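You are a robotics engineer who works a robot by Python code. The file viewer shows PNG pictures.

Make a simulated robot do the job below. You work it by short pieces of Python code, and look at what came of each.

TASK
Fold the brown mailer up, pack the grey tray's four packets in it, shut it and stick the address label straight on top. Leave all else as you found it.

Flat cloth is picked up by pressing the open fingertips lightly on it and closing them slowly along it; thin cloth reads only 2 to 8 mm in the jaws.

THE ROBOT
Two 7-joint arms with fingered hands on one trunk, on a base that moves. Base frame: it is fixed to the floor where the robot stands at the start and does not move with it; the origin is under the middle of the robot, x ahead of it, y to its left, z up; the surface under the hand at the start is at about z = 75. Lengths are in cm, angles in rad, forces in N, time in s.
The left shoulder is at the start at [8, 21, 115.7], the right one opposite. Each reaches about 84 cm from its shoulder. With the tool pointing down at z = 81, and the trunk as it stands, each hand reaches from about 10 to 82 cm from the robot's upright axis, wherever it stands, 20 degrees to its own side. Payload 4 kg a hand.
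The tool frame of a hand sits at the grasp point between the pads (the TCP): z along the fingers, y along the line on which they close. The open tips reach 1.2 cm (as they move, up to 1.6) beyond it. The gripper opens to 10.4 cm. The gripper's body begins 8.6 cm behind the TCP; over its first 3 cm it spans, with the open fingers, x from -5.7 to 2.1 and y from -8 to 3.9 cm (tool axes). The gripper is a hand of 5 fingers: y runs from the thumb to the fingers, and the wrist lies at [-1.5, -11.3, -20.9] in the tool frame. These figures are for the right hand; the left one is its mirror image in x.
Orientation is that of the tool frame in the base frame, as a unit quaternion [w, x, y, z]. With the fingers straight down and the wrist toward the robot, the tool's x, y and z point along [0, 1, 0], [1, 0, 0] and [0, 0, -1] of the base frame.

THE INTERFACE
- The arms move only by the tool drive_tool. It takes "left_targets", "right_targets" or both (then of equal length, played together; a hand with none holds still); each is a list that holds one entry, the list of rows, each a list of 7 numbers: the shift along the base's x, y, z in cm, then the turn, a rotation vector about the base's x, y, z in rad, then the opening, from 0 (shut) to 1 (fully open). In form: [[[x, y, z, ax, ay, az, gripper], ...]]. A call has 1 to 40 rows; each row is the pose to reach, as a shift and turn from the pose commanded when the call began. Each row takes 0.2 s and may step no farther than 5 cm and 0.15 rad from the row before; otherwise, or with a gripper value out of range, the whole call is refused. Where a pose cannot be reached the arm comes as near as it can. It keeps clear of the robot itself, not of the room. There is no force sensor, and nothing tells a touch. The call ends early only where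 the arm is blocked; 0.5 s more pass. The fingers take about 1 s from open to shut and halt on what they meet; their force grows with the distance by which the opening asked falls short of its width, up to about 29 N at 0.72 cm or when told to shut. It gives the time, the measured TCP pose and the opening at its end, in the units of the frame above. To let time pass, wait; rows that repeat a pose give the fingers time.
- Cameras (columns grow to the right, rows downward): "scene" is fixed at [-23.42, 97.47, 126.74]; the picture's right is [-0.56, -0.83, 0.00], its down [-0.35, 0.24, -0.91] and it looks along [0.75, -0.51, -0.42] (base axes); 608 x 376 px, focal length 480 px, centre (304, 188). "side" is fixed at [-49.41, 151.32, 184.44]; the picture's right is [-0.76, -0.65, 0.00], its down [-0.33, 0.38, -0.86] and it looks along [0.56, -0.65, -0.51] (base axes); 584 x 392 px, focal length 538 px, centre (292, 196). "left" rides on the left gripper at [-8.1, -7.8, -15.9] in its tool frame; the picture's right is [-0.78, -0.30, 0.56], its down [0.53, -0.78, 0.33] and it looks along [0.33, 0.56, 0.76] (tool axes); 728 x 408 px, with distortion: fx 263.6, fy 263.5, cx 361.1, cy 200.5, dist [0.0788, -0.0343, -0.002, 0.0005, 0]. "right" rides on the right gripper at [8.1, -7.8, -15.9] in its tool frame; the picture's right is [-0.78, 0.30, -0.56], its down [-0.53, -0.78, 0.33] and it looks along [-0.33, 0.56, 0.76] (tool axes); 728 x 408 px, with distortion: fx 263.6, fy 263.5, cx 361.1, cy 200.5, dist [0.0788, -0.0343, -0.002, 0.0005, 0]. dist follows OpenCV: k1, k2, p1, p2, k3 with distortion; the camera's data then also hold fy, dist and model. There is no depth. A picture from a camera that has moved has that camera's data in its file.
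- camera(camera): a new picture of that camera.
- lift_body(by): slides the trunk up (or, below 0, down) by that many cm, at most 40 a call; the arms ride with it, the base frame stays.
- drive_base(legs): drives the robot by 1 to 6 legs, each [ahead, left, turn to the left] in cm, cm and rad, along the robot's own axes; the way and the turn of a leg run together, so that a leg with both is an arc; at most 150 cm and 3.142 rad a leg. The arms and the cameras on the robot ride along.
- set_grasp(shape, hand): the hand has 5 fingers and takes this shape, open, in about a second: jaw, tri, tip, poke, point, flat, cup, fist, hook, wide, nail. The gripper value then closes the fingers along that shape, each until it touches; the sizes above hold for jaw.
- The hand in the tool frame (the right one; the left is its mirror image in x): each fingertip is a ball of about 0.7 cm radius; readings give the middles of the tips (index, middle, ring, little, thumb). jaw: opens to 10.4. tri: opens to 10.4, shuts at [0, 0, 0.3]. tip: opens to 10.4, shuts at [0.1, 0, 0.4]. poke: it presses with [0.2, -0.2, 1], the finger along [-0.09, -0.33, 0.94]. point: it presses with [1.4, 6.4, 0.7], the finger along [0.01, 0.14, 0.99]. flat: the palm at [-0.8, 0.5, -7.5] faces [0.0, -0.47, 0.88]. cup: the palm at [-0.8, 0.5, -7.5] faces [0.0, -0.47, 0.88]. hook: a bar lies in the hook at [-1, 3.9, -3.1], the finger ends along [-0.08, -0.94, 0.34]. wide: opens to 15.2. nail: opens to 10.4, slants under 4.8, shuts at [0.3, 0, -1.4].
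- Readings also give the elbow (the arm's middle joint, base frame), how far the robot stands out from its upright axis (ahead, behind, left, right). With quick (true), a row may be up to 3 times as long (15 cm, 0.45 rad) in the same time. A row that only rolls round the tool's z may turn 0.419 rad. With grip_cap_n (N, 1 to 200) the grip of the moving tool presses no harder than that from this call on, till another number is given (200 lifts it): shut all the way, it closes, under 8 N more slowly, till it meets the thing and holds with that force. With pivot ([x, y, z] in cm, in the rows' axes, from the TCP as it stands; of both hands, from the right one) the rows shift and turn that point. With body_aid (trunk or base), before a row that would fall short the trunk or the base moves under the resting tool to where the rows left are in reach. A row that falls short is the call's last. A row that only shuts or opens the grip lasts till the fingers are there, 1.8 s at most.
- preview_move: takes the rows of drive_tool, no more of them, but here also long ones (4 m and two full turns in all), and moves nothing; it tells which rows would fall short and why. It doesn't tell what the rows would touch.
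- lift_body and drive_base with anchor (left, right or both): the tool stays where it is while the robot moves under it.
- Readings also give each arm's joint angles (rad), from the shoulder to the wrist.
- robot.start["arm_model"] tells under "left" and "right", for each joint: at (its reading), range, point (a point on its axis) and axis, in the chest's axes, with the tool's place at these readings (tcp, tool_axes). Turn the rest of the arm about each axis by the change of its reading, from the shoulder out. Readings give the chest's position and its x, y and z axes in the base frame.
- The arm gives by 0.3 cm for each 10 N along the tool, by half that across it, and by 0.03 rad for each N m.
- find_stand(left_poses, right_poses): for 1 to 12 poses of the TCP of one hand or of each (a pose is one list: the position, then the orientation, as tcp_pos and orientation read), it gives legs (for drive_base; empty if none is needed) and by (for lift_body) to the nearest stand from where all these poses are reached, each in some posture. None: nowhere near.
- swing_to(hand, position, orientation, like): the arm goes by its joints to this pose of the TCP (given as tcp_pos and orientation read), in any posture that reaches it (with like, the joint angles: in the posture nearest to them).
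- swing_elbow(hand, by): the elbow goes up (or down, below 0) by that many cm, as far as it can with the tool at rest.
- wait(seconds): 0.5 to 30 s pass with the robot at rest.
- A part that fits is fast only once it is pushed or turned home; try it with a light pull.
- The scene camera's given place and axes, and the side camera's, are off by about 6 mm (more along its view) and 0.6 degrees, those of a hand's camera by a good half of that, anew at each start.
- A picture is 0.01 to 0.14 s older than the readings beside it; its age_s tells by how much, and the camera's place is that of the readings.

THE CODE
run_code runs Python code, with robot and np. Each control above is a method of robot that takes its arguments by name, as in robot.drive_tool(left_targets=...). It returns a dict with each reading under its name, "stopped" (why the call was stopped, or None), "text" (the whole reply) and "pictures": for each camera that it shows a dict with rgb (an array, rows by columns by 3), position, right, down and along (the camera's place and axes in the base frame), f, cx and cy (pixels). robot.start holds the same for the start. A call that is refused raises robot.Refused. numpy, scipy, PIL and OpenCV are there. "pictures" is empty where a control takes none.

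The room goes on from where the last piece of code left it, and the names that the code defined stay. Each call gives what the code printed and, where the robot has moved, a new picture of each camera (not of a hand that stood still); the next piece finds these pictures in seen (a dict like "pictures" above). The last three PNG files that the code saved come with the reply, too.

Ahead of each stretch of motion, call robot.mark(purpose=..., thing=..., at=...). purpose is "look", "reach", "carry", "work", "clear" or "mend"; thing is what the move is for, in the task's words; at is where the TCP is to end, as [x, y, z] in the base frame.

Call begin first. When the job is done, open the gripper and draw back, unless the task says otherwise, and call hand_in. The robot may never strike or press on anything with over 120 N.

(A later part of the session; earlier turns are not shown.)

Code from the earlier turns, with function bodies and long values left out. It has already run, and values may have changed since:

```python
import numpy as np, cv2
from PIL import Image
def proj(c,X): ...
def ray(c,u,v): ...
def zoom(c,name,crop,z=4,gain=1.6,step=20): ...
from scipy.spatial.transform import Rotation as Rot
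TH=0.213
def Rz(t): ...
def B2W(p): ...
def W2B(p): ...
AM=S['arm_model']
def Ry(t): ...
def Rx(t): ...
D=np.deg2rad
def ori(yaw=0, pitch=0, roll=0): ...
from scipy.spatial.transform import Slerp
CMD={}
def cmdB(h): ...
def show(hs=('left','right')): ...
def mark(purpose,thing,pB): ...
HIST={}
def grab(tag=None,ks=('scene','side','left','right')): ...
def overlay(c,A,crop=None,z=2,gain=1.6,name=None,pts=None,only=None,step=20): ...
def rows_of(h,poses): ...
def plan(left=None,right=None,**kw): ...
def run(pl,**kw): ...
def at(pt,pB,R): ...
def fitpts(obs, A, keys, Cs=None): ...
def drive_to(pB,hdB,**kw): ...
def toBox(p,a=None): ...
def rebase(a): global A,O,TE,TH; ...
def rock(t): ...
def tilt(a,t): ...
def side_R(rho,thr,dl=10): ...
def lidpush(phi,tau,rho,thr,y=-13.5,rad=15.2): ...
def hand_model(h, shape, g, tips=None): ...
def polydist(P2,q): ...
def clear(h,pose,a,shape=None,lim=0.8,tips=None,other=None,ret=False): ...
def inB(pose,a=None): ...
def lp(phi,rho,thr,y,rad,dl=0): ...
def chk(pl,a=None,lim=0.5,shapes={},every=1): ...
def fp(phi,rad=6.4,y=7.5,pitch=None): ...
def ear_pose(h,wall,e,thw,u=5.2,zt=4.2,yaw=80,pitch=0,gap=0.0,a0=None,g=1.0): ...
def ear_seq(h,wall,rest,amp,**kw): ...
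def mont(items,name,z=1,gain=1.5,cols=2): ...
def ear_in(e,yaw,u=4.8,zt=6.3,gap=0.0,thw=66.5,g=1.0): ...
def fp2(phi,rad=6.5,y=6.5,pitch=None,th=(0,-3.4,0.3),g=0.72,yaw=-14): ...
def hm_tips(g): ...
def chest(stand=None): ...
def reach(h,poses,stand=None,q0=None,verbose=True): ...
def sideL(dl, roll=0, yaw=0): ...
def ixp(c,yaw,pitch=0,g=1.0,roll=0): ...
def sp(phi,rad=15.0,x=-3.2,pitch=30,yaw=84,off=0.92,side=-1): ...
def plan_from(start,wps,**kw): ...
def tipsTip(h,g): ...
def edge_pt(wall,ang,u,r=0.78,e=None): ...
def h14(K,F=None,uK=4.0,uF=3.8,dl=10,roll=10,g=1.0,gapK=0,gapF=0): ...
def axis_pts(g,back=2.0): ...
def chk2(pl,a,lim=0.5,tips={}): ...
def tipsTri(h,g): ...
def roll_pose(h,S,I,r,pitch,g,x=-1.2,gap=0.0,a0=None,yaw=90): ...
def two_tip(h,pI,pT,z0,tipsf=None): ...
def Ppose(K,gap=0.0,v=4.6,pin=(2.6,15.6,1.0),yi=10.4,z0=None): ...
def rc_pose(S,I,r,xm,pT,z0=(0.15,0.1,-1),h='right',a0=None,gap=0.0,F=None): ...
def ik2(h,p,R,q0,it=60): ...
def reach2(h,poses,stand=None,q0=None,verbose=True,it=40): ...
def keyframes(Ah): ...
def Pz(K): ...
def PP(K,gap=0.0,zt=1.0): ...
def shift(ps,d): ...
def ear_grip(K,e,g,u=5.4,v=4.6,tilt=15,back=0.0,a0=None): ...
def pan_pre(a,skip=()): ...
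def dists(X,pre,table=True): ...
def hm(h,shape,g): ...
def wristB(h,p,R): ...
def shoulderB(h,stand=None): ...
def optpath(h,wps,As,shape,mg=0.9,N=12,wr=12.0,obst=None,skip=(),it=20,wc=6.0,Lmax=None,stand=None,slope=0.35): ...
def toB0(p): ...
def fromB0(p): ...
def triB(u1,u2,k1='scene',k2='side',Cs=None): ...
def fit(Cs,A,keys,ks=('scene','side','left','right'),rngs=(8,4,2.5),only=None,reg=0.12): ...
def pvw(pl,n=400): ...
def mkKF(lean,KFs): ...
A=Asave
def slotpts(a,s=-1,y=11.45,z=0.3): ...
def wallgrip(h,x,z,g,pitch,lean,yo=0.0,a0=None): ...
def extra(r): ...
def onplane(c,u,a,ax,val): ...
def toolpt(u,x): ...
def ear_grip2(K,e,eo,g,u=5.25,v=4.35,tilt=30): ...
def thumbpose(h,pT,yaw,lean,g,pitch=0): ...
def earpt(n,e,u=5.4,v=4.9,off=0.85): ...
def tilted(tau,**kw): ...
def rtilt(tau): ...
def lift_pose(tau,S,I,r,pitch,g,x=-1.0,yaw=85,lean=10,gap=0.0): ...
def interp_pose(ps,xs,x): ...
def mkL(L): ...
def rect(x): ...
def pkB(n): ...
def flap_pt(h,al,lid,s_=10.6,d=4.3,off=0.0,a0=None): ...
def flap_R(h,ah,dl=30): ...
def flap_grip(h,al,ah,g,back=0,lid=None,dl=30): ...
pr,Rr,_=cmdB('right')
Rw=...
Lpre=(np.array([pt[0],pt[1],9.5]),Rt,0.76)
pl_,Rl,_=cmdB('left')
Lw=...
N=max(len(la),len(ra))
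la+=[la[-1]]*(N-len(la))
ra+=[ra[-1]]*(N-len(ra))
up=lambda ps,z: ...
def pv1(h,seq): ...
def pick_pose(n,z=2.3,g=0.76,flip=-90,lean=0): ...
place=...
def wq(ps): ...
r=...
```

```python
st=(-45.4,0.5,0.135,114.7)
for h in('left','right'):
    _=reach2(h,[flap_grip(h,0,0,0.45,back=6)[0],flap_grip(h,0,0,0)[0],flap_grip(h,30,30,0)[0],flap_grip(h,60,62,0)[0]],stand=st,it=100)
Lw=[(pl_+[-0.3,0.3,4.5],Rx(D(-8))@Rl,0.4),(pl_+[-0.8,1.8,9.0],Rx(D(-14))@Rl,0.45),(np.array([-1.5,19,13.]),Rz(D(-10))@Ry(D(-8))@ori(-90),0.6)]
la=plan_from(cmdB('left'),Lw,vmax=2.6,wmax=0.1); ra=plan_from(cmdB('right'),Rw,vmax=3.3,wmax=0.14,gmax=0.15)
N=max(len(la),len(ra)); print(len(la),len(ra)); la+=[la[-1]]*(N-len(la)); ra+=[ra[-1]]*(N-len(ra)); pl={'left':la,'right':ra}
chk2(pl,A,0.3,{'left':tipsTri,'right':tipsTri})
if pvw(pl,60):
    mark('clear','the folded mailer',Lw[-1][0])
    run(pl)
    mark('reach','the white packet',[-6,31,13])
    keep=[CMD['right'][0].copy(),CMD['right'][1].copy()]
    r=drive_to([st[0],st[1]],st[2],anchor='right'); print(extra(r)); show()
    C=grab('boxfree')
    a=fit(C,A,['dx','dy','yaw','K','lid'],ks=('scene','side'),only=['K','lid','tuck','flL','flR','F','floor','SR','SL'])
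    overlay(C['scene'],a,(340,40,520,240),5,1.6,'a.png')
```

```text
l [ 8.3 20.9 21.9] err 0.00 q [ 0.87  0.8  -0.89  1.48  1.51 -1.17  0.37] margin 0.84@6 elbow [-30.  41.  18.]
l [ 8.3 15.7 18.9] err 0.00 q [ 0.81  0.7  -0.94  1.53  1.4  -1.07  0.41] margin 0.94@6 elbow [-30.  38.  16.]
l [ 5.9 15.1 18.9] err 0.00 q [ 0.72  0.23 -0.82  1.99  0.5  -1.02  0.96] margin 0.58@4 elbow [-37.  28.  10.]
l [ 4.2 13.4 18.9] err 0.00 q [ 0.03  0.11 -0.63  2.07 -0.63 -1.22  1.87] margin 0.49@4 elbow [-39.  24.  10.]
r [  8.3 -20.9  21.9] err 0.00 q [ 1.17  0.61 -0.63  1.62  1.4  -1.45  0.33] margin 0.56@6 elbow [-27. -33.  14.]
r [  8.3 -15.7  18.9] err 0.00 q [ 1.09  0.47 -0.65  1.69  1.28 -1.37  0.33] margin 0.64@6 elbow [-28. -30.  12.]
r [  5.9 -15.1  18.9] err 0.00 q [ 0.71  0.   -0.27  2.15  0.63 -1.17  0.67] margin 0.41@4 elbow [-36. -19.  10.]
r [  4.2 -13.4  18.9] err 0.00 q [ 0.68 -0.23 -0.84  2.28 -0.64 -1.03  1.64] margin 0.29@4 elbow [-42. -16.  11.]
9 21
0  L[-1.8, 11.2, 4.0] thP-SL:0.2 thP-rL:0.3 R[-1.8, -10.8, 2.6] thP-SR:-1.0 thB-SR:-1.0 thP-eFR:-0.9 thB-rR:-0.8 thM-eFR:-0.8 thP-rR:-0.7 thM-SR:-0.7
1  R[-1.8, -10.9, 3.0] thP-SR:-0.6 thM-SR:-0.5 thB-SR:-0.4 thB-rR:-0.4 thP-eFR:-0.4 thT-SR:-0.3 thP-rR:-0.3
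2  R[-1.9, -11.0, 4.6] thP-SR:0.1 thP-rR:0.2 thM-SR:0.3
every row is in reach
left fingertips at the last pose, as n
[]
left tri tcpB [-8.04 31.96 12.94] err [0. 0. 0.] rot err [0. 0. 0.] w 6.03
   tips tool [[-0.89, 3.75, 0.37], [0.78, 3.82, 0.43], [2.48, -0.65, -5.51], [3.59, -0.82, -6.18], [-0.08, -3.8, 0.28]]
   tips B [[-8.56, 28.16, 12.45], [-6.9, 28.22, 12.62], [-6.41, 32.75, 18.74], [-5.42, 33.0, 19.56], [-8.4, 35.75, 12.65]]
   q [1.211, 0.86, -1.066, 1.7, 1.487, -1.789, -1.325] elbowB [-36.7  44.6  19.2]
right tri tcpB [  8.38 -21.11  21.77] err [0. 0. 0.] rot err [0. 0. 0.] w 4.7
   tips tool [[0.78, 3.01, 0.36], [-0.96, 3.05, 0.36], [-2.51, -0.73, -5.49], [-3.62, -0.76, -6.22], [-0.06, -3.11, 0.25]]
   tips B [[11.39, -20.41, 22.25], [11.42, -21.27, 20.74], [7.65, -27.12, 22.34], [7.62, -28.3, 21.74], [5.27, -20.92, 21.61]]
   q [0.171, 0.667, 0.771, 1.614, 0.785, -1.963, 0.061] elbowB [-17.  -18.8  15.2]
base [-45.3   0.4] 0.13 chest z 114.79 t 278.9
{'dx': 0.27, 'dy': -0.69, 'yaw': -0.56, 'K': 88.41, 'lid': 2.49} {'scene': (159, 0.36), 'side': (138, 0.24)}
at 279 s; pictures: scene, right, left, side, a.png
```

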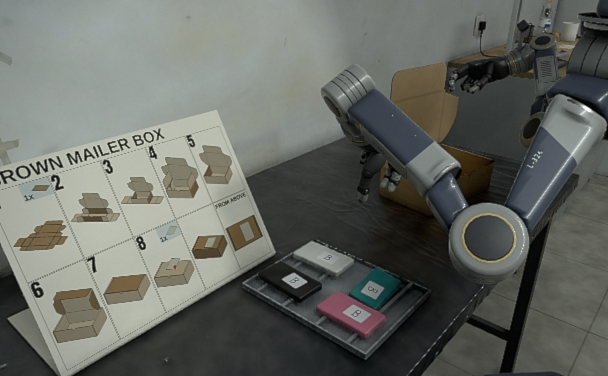

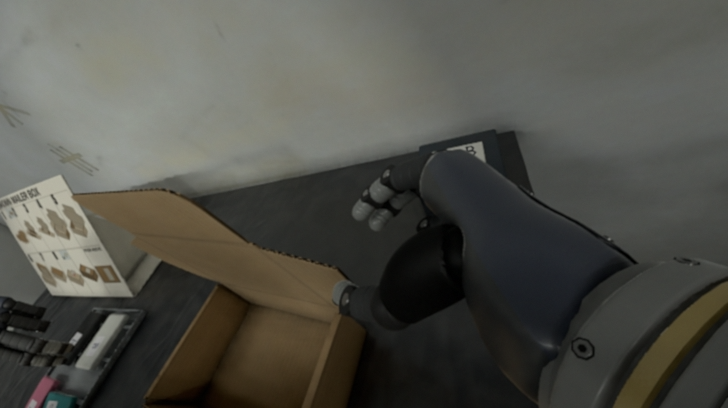

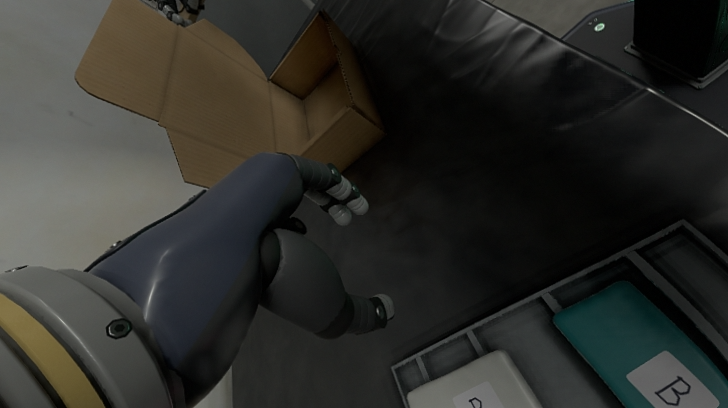

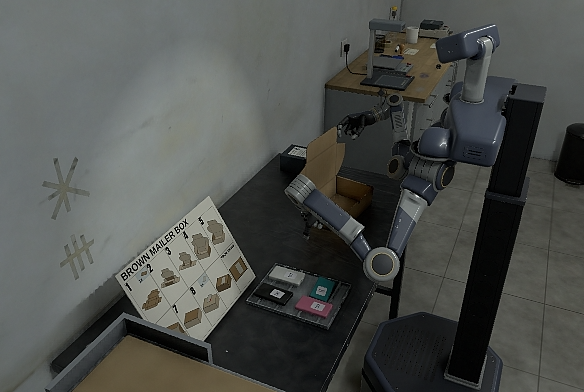

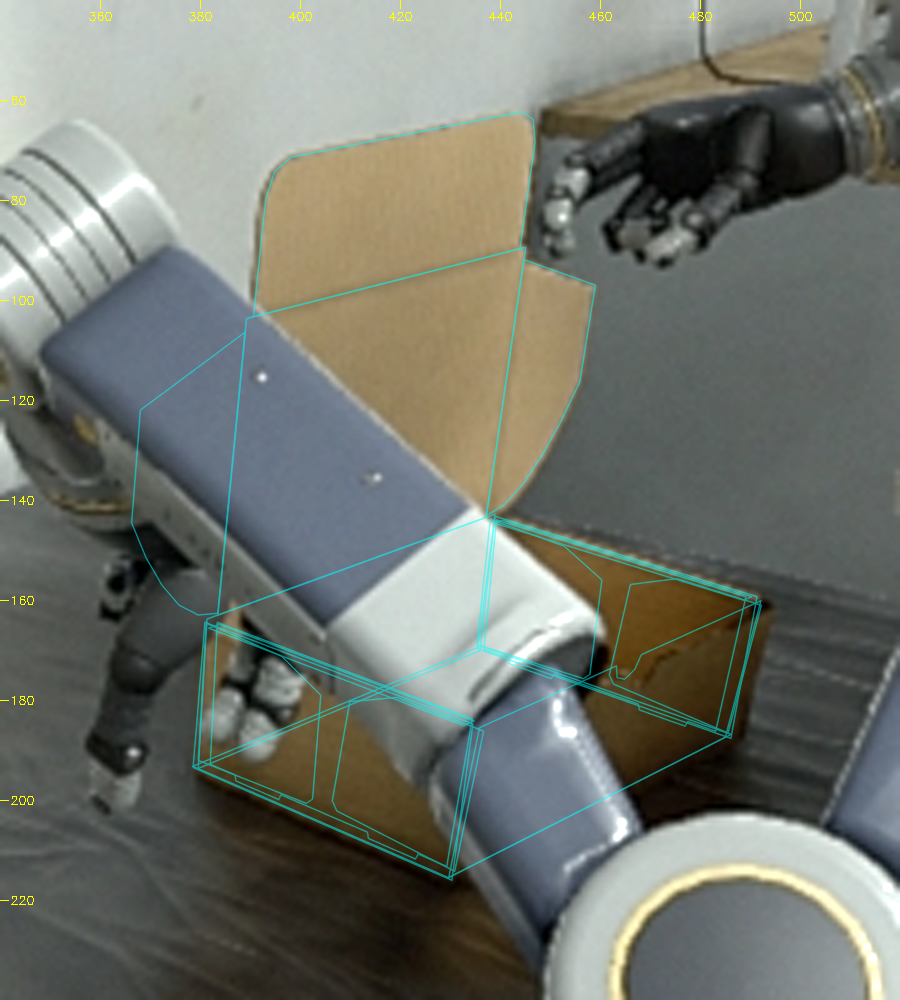

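```python
obs=[('left',384.5,133,'SL',(-7.75,12.15,0)),('left',320,12,'SR',(-7.75,-20,0)),('left',356,107,'SL',(-7.75,20,0))]
a=fit(C,dict(A),['dx','dy','yaw','K','lid'],ks=('scene','side','left','right'),only=['K','lid','tuck','flL','flR','F','floor','SR','SL'])
overlay(C['left'],a,(60,0,420,200),4,2.0,'c.png')
overlay(C['right'],a,(60,170,400,408),4,2.0,'b.png')
def pk_overlay(c,names,crop,z,name,gain=1.8,zt=None):
    im=zoom(c,None,crop,z,gain,20)
    for n in names:
        p,yw,L,W=pkB(n); P=rect([p[0],p[1],yw,L,W,p[2] if zt is None else zt])
        for a_,b_ in zip(P,np.roll(P,-1,0)):
            uv=proj(c,B2W(np.linspace(a_,b_,8)))
            if (uv>-5000).all(): cv2.polylines(im,[np.round((uv-crop[:2])*z*8-4).astype(np.int32)],False,(255,60,60),1,cv2.LINE_AA,3)
    Image.fromarray(im).save(name)
pk_overlay(C['left'],['white','teal','tray'],(370,210,728,408),4,'a.png')
```

```text
{'dx': 0.08, 'dy': -0.7, 'yaw': -0.03, 'K': 90.97, 'lid': -1.35} {'scene': (158, 0.43), 'side': (139, 0.33), 'left': (170, 1.07), 'right': (86, 0.81)}
at 279 s; pictures: c.png, b.png, a.png
```

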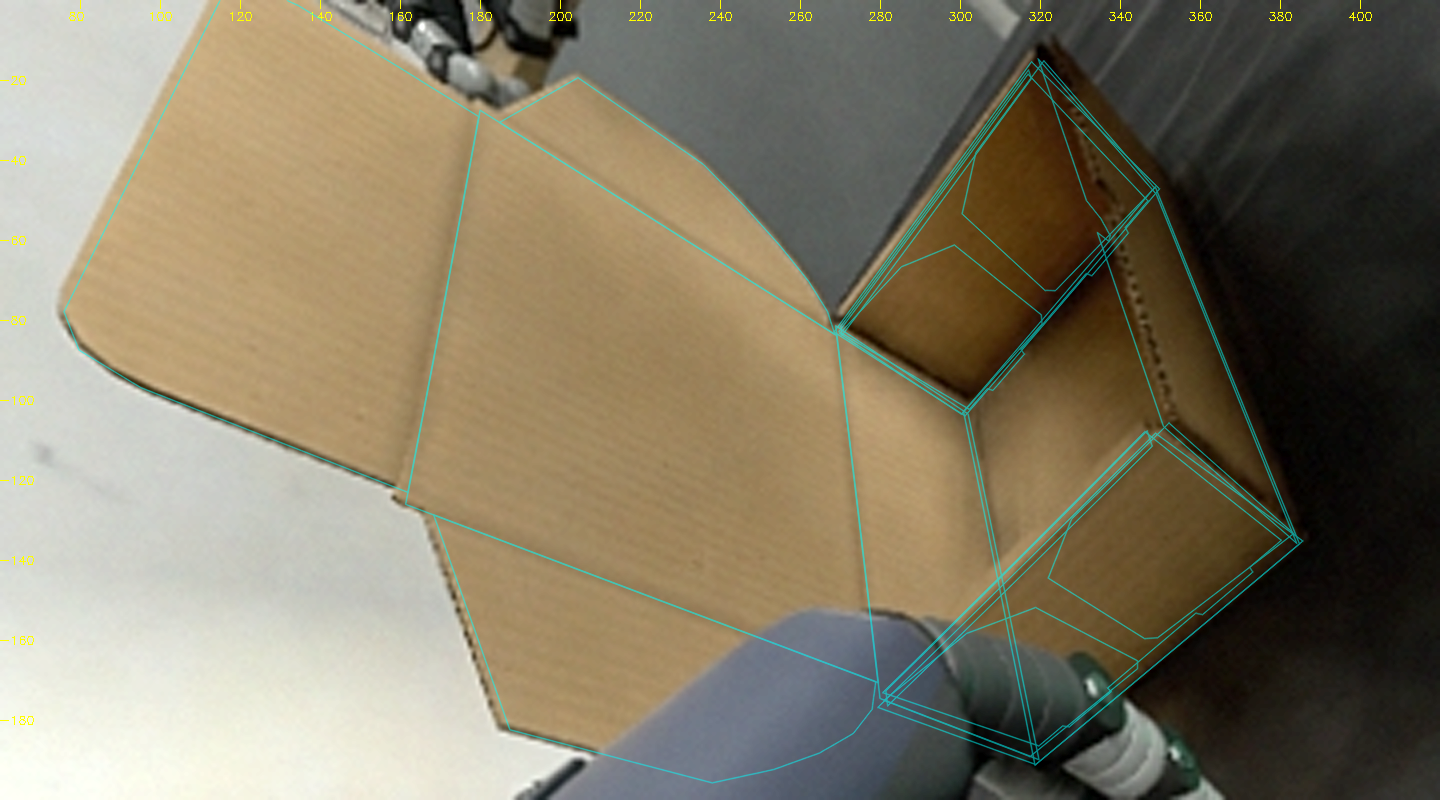

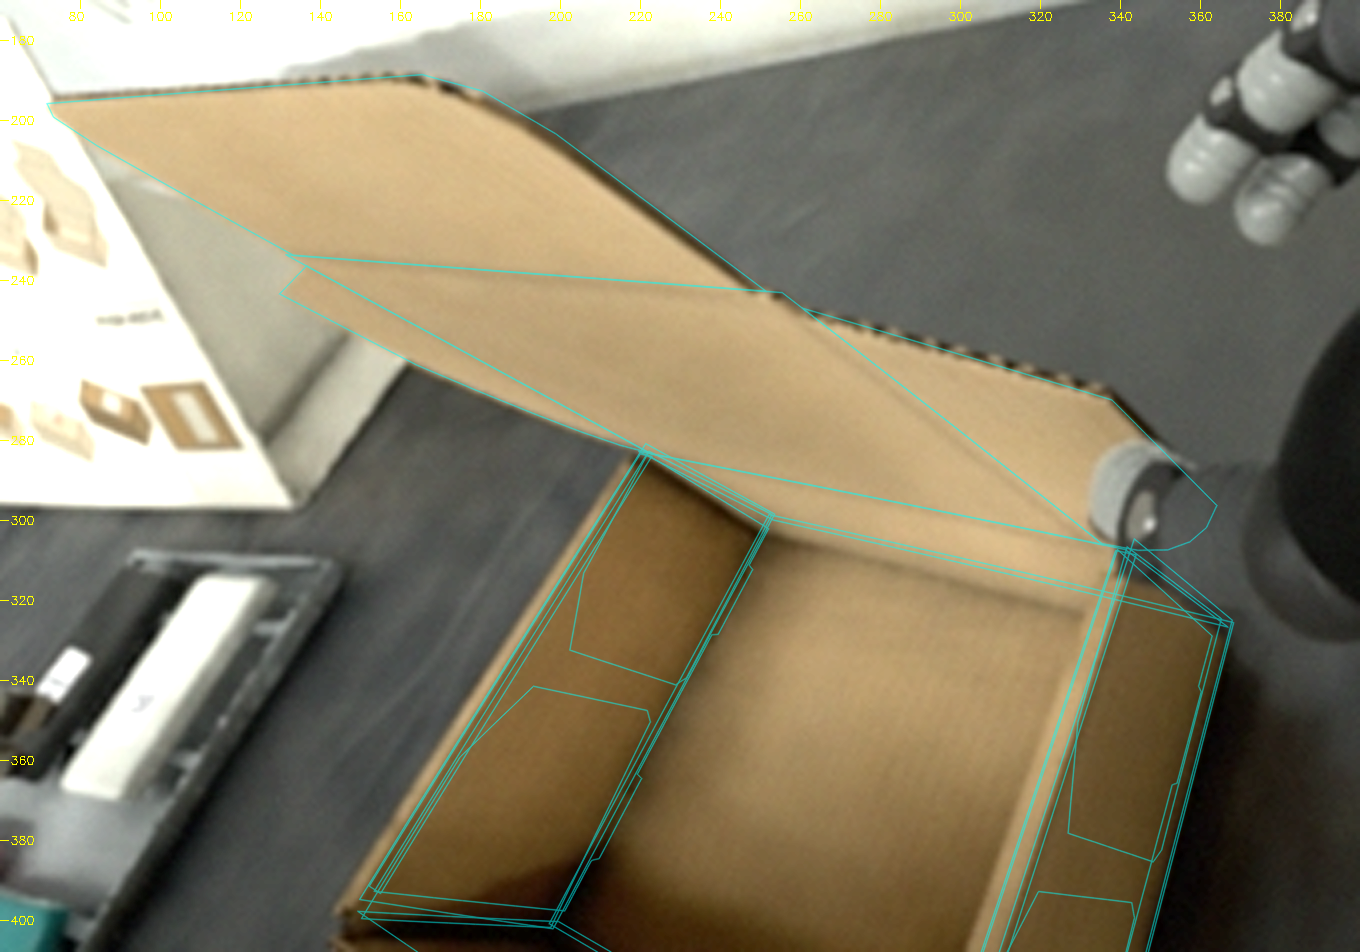

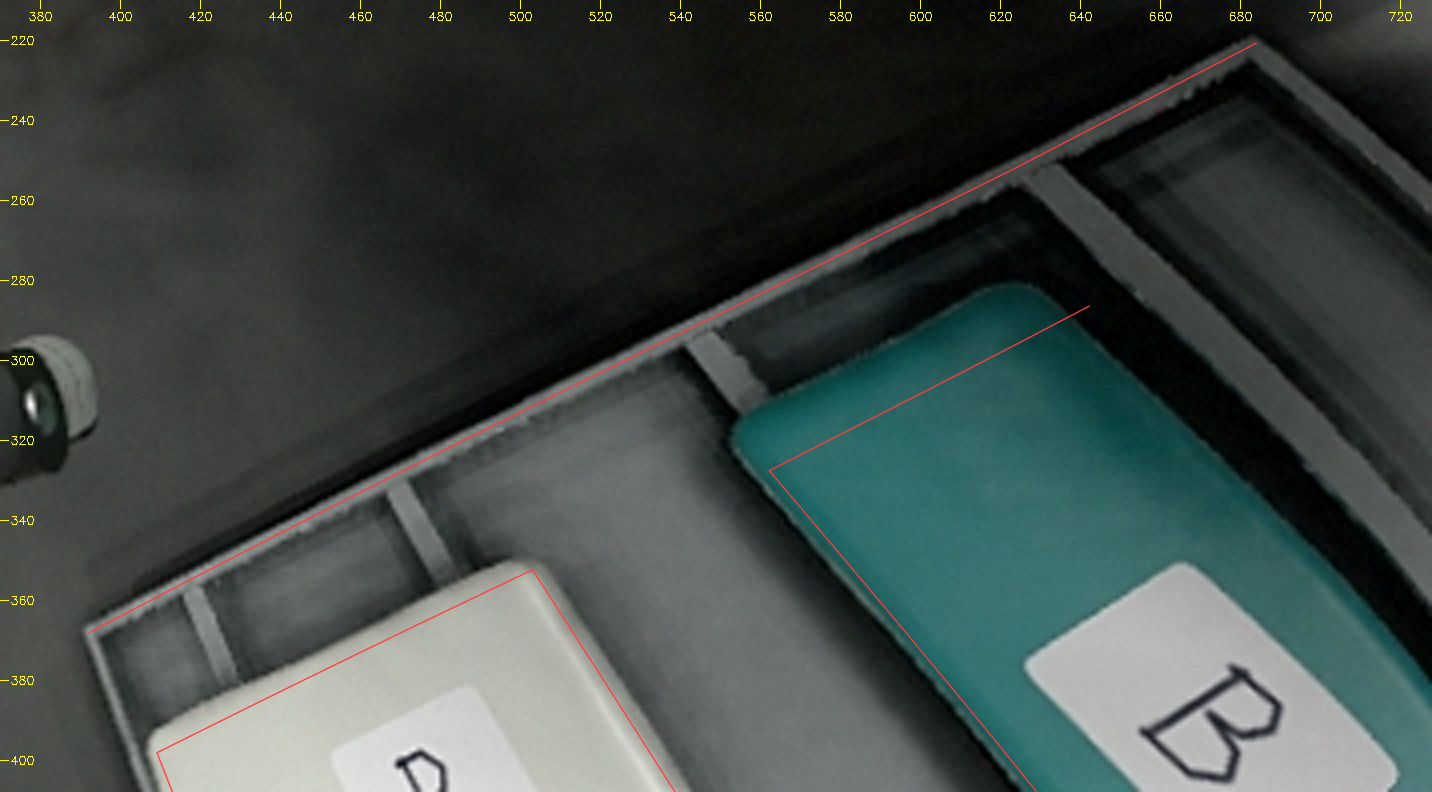

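```python
mont([(C['scene'],(365,130,505,230)),(C['side'],(295,160,385,235))],'a.png',z=6,gain=2.4,cols=2)
obs=[('left',385,133,'floor',(-7.8,12.3,0)),('left',320,10.5,'SR',(-7.75,-20.2,0)),('left',303,101,'floor',(7.55,-11.3,0.3)),('left',351,44,'floor',(-7.8,-12.3,0)),
('right',144,397.5,'SL',(-7.75,20.15,0)),('right',217,283.5,'SL',(7.8,20.15,0)),('right',249,303.5,'floor',(7.55,11.3,0.3)),
('scene',485.5,188.5,'floor',(-7.8,-12.3,0)),('scene',379.5,194,'floor',(7.8,12.3,0)),('scene',494.5,160.5,'F',(-15.4,-12.0,0)),
('right',72,195.5,'tuck',(37.3,10.2,0.15)),('left',185,182.5,'flL',(27.5,18,0.15)),('left',204,18,'flR',(27.5,-18,0.15)),('right',337,270,'flR',(27.5,-18,0.15)),('right',130,243.5,'flL',(27.5,18,0.15)),('left',159,123,'lid',(30.55,11.1,0.15))]
a=fitpts(obs,dict(A,dy=-0.6),['dx','dy','yaw','K','lid','F'])
```

```text
{'dx': -0.42, 'dy': -0.7, 'yaw': -0.12, 'K': 89.72, 'lid': -0.9, 'F': 88.77} [4.7, 1.9, -1.4, 0.5, 0.2, 2.2, 1.2, 0.5, 1.0, 0.7, 0.8, -0.4, 4.6, -0.6, 3.6, 0.1, 0.6, 1.5, -0.0, 0.1, 1.2, 2.2, 2.4, -0.0, 0.6, 1.2, 1.0, 0.5, 0.0, -0.1, 2.3, 3.3]
at 279 s; pictures: a.png
```

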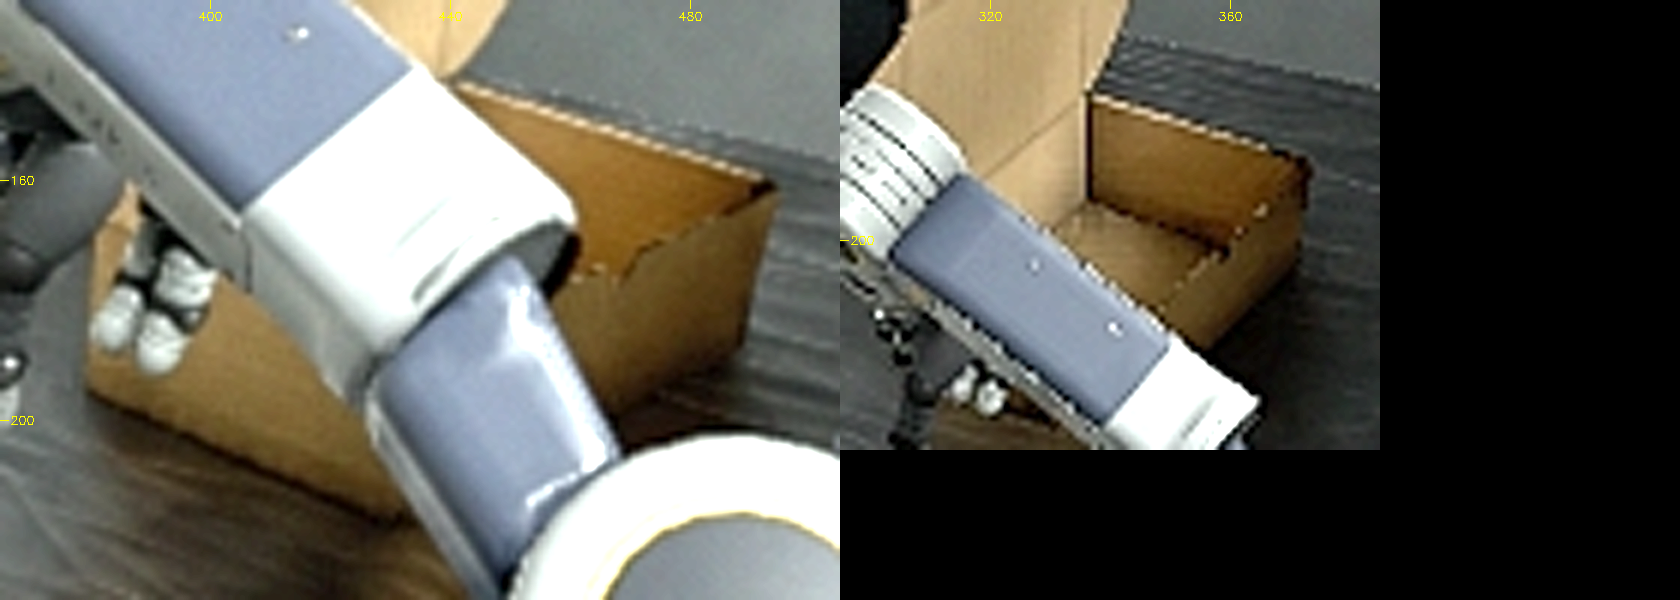

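```python
rebase(a); A.update(K=89.5,lid=-0.5,F=88)
def gfor(w,m): return (w/2+0.7+m-0.7)/5.15
def pk_grasp(p,yw,w,ztip=2.05,lean=6,m=0.8,dx=0.0):
    R=Rz(D(yw))@Ry(D(-lean))@ori(-90); c=np.array([p[0],p[1],ztip])+Rz(D(yw))@[dx,0,0]
    return (at([0,0,0.37],c,R),R,min(1.0,gfor(w,m)))
p,yw,L_,W_=pkB('white'); p=p+[0,-0.1,0]
G=pk_grasp(p,yw,W_)
pl=plan(left=[shift(G,[0,-0.8,6.0]),shift(G,[0,0,3.0]),G],vmax=2.8); pl['left'].append((G[0],G[1],0.0))
if pvw(pl,60):
    mark('reach','the white packet',G[0])
    run(pl,grip_cap_n=14); show(('left',))
    C=grab('gw',('left','scene','side'))
    zoom(C['left'],'c.png',(240,120,560,408),3,1.6)
```

```text
every row is in reach
left fingertips at the last pose, as n
left tri tcpB [-5.74 44.36  2.51] err [-0.   -0.04  0.09] rot err [ 0.002 -0.005 -0.   ] w 5.27
   tips tool [[-0.76, 3.31, 0.46], [0.87, 3.33, 0.37], [2.53, -0.7, -5.73], [3.8, -0.83, -6.45], [-0.02, -3.47, 0.34]]
   tips B [[-5.88, 40.98, 1.96], [-4.29, 41.23, 2.23], [-3.99, 45.36, 8.48], [-2.85, 45.68, 9.34], [-6.3, 47.79, 2.17]]
   q [1.229, 0.892, -1.126, 1.171, 1.433, -1.662, -1.766] elbowB [-37.1  45.4  20. ]
base [-44.9   1. ] 0.132 chest z 114.75 t 282.4
at 282 s; pictures: scene, left, side, c.png
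```

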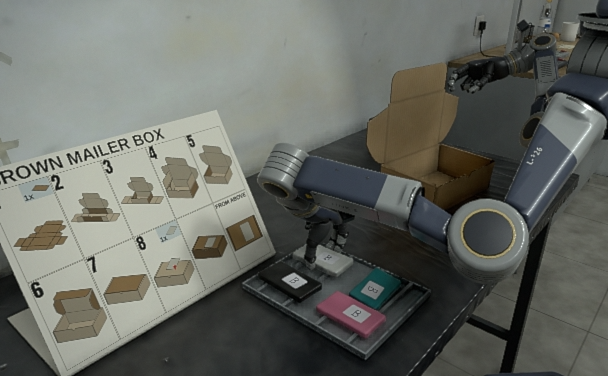

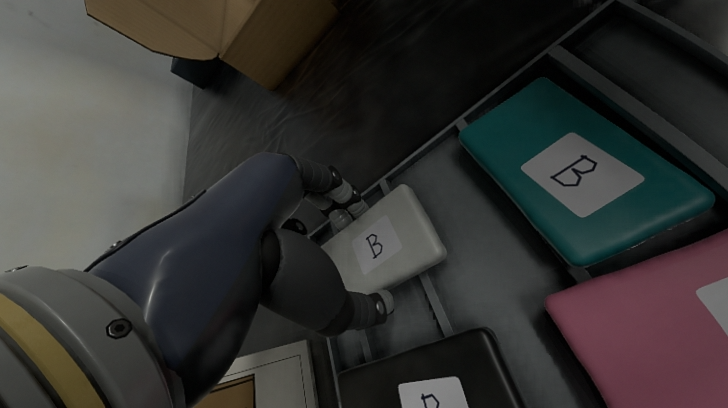

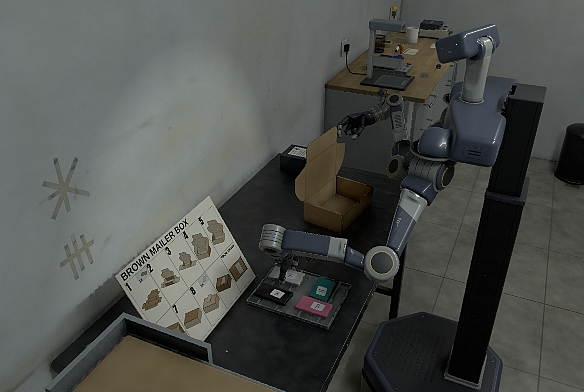

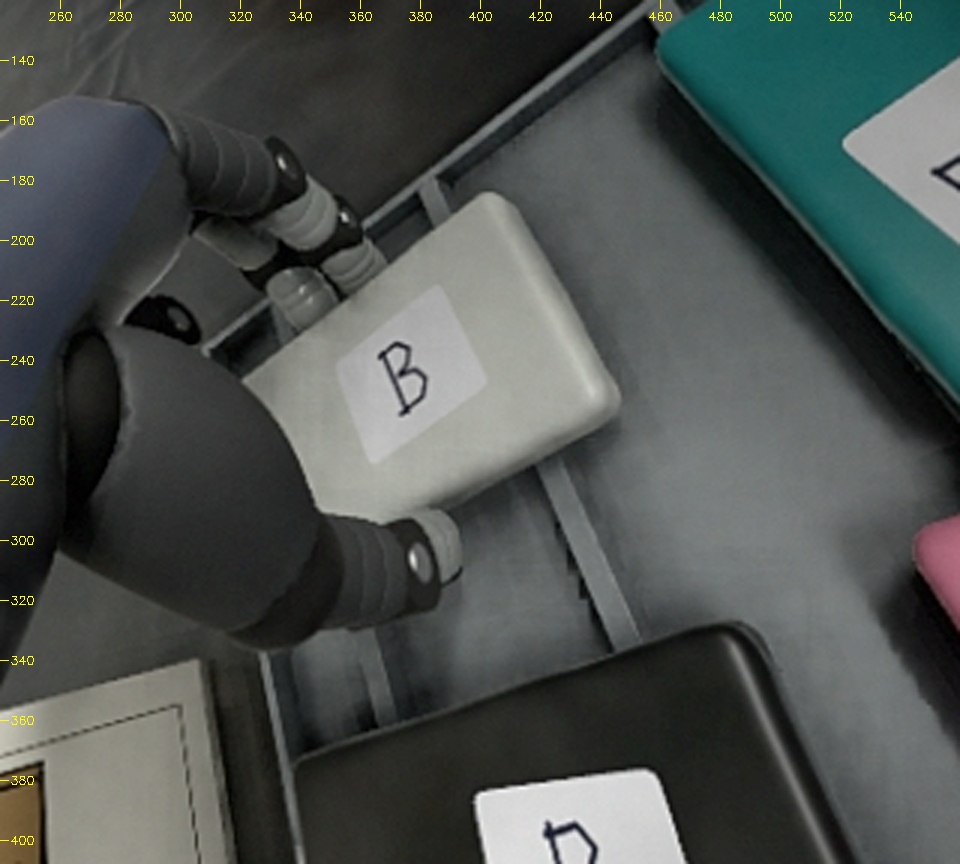

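```python
def carry_rows(G,P,zc=12.4):
    Rm=lambda t:Slerp([0,1],Rot.from_matrix([G[1],P[1]]))(t).as_matrix()
    w=[(G[0]+[0,0,2.0],G[1],0.0),(G[0]*0.92+P[0]*0.08+[0,0,5.5],Rm(0.1),0.0),(np.r_[(G[0]*0.5+P[0]*0.5)[:2]-[1.5,0],zc],Rm(0.6),0.0),(np.r_[P[0][0]-0.5,P[0][1]+9,zc+0.3],Rm(0.95),0.0),(np.r_[P[0][:2]+[0,1.0],zc-0.5],P[1],0.0),(np.r_[P[0][:2],zc-3.5],P[1],0.0)]
    return plan_from((G[0],G[1],0.0),w,vmax=3.8,wmax=0.13)
def place_pose(G,yw,x,y,zbot,dx=0.0,z0=1.2):
    R=Rz(D(-yw))@G[1]; c=np.array([x+dx,y,0]); tipz=(G[0]+G[1]@[0,0,0.37])[2]
    c[2]=tipz-z0+zbot; return (at([0,0,0.37],c,R),R,0.0)
P=place_pose(G,yw,0.8,0,0.35)
rows=carry_rows(G,P); print(len(rows),np.round(P[0],2))
chk2({'left':[(p_,R_,0.52) for p_,R_,_ in rows+[P]]},A,1.2,{'left':tipsTri})
if pvw({'left':rows+[shift(P,[0,0,4.5]),shift(P,[0,0,2]),P]},60):
    mark('carry','the white packet, into the mailer',P[0])
    run({'left':rows}); show(('left',))
    C=grab('cw',('left','scene','side','right'))
    overlay(C['left'],A,(200,60,600,400),3,2,'c.png',only=['floor','F','K','IL','IR'])
```

```text
15 [ 0.76 -0.    1.57]
15  L[0.8, -0.0, 1.6] ixT-floor:0.1 thT-floor:0.3 mdT-floor:0.3 ixT-table:0.4 thT-table:0.6 mdT-table:0.6 ixM-floor:1.0
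every row is in reach
left fingertips at the last pose, as n
left tri tcpB [0.66 0.07 9.13] err [-0.1   0.07  0.23] rot err [-0.001 -0.002  0.002] w 5.12
   tips tool [[-0.93, 3.3, 0.35], [0.92, 3.26, 0.43], [2.54, -0.4, -6.47], [3.67, -0.52, -7.06], [-0.09, -3.48, 0.21]]
   tips B [[-0.22, -3.24, 8.69], [1.63, -3.19, 8.8], [2.5, 0.48, 15.83], [3.56, 0.6, 16.54], [0.59, 3.55, 8.91]]
   q [0.272, 0.958, -1.189, 1.457, 1.255, -1.258, -0.773] elbowB [-18.5  34.2  21.9]
base [-44.9   1. ] 0.132 chest z 114.7 t 286.4
at 286 s; pictures: scene, left, side, c.png
```

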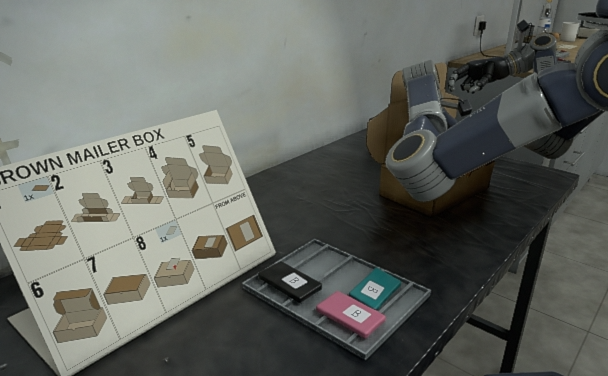

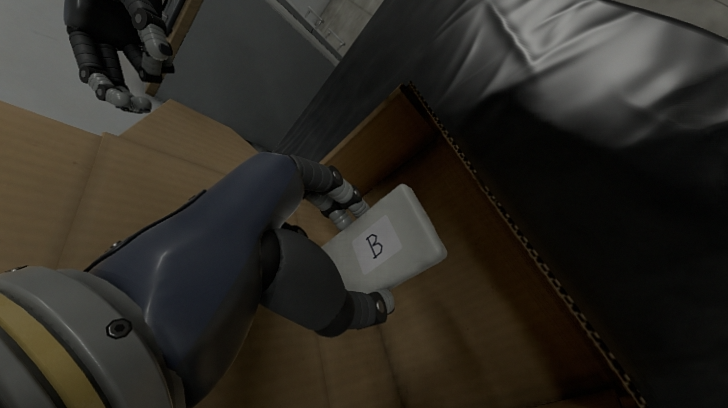

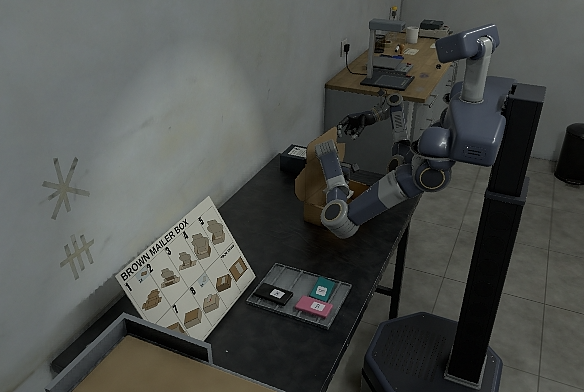

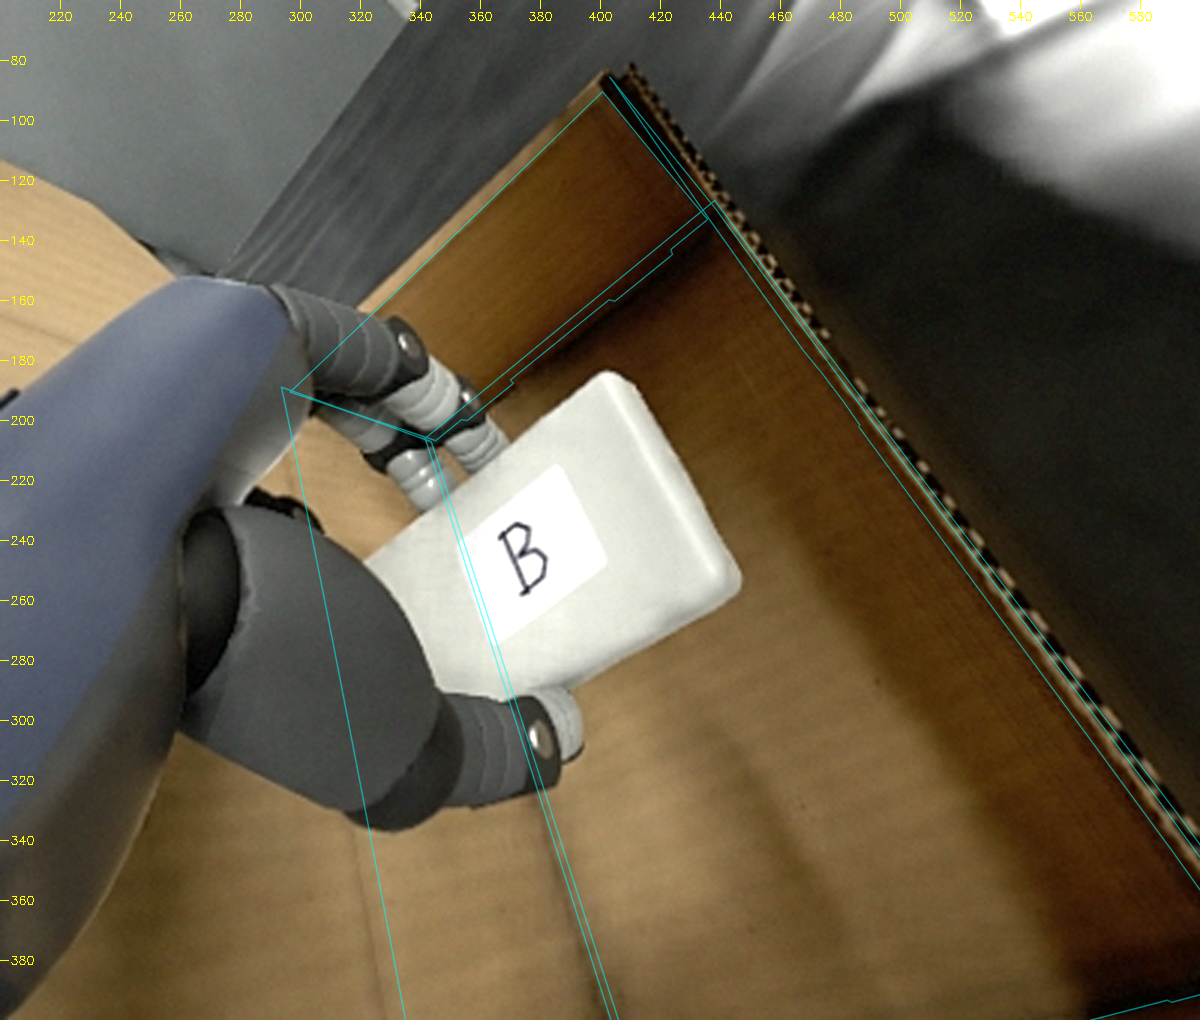

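```python
c=HIST['gw']['left']
pk_overlay(c,['white','black','pink','teal','tray'],(320,0,728,408),3,'a.png',gain=2.2)
def onz(c,u,z): d=ray(c,*u); o=np.array(c['position']); return W2B(o+d*(75+z-o[2])/d[2])
for n in('black','pink','teal'): print(n,np.round(pkB(n)[0],2),np.round(pkB(n)[1:],2))
```

```text
black [-6.97 53.9   2.4 ] [ 6.79 10.13  5.71]
pink [-19.99  52.06   2.4 ] [6.66 9.69 5.56]
teal [-18.31  44.15   2.4 ] [11.22  5.39  9.3 ]
at 286 s; pictures: a.png
```

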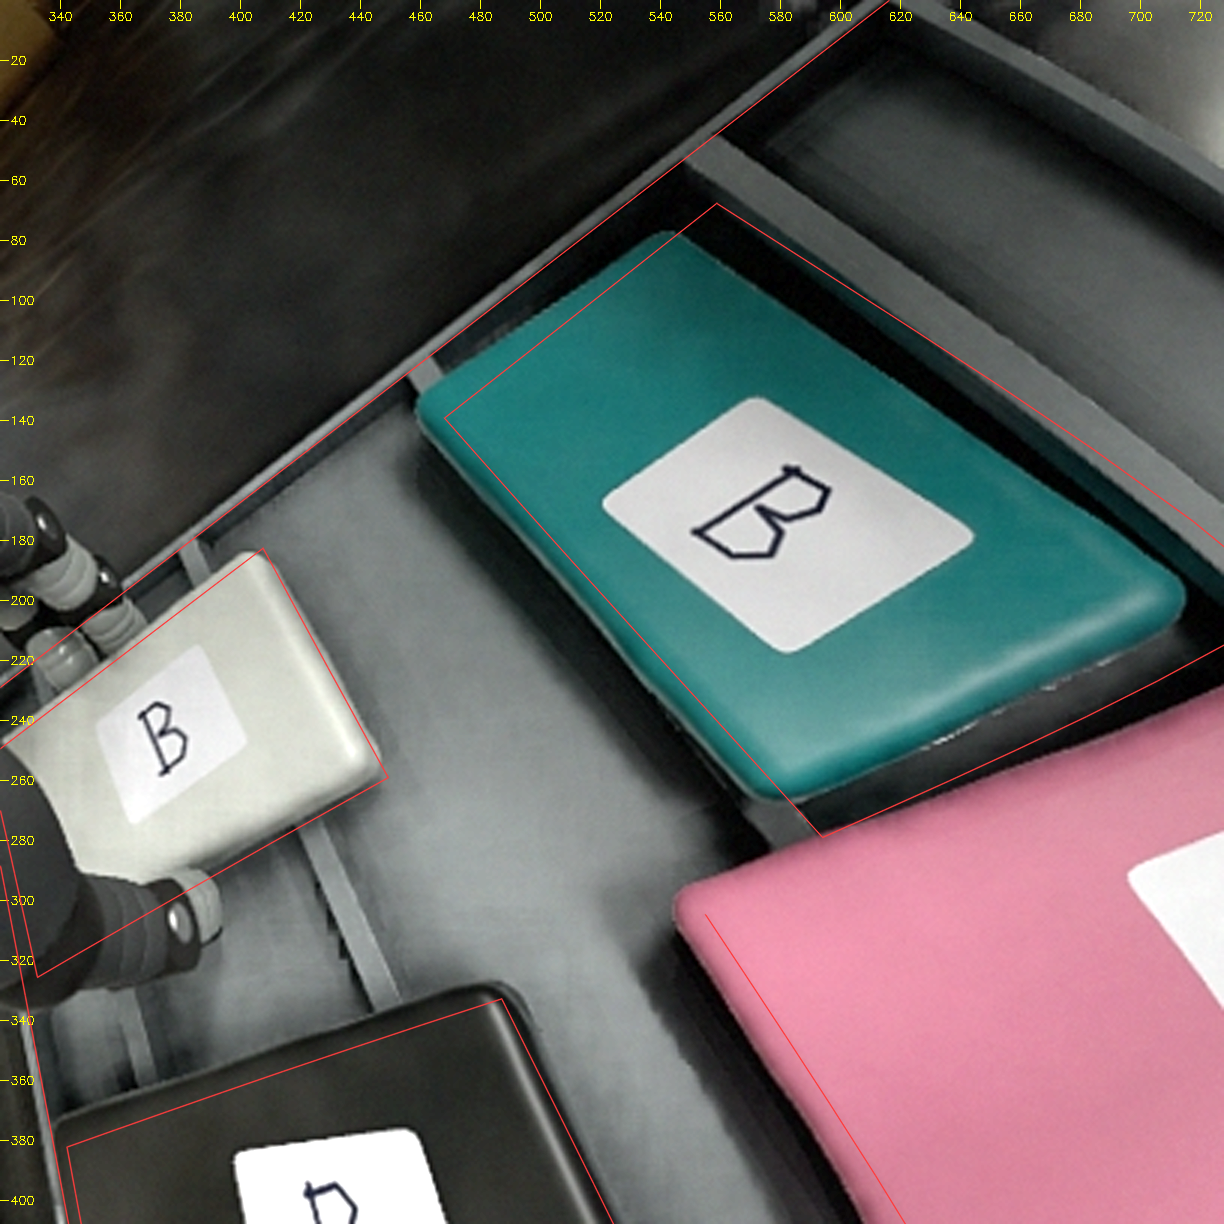

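```python
def put_and_go(P,g_open,Gn,what,nxt,zc=12.0,pre=5.5):
    cur=cmdB('left')
    rows=plan_from(cur,[P],vmax=2.2); rows.append((P[0],P[1],g_open))
    mark('carry',what,P[0]); run({'left':rows}); show(('left',))
    Rm=lambda t:Slerp([0,1],Rot.from_matrix([P[1],Gn[1]]))(t).as_matrix()
    w=[(np.r_[P[0][:2],7.0],P[1],g_open),(np.r_[P[0][:2]+[-0.3,2.0],zc],P[1],g_open),(np.r_[P[0][:2]+[-1.5,16],zc+0.4],Rm(0.2),Gn[2]),(np.r_[(Gn[0]*0.85+P[0]*0.15)[:2],Gn[0][2]+pre+2],Rm(0.9),Gn[2]),shift(Gn,[0,0,pre])]
    rows=plan_from(cmdB('left'),w,vmax=4.0,wmax=0.13)
    chk2({'left':rows},A,0.7,{'left':tipsTri})
    if pvw({'left':rows+[Gn]},60):
        mark('reach',nxt,Gn[0]); run({'left':rows}); show(('left',))
p,yw,L_,W_=pkB('black'); p=p+[0,-0.15,0]
Gn=pk_grasp(p,yw,5.9,ztip=1.95)
put_and_go(P,0.7,Gn,'the white packet, into the mailer','the black packet')
C=grab('preb')
pk_overlay(C['left'],['black','pink','teal','tray'],(280,60,728,408),3,'a.png',gain=2.2)
zoom(C['right'],'b.png',(130,260,390,408),4,2)
```

```text
left tri tcpB [0.87 0.18 1.69] err [0.11 0.18 0.12] rot err [-0.001 -0.002  0.002] w 7.48
   tips tool [[-0.85, 4.38, 0.45], [0.88, 4.33, 0.35], [2.57, -0.68, -5.57], [3.69, -0.92, -6.3], [0.05, -4.5, 0.34]]
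   tips B [[0.08, -4.2, 1.16], [1.79, -4.15, 1.44], [2.83, 0.87, 7.5], [3.87, 1.11, 8.34], [0.95, 4.68, 1.35]]
   q [0.284, 0.838, -1.258, 1.342, 1.21, -1.127, -0.913] elbowB [-20.4  33.4  19.4]
base [-44.9   1. ] 0.132 chest z 114.75 t 288.9
every row is in reach
left fingertips at the last pose, as n
left tri tcpB [-6.85 53.65  7.93] err [ 0.16 -0.1   0.11] rot err [-0.001 -0.004  0.   ] w 7.67
   tips tool [[-0.85, 4.38, 0.45], [0.93, 4.43, 0.45], [2.48, -0.71, -5.45], [3.62, -0.83, -6.26], [0.05, -4.5, 0.34]]
   tips B [[-7.12, 49.2, 7.4], [-5.36, 49.36, 7.59], [-5.07, 54.58, 13.62], [-4.05, 54.83, 14.54], [-7.29, 58.13, 7.59]]
   q [1.18, 1.131, -1.052, 0.846, 1.541, -1.822, -1.991] elbowB [-34.6  49.3  26.1]
base [-44.9   1. ] 0.132 chest z 114.77 t 293.4
at 293 s; pictures: scene, left, side, a.png, b.png
```

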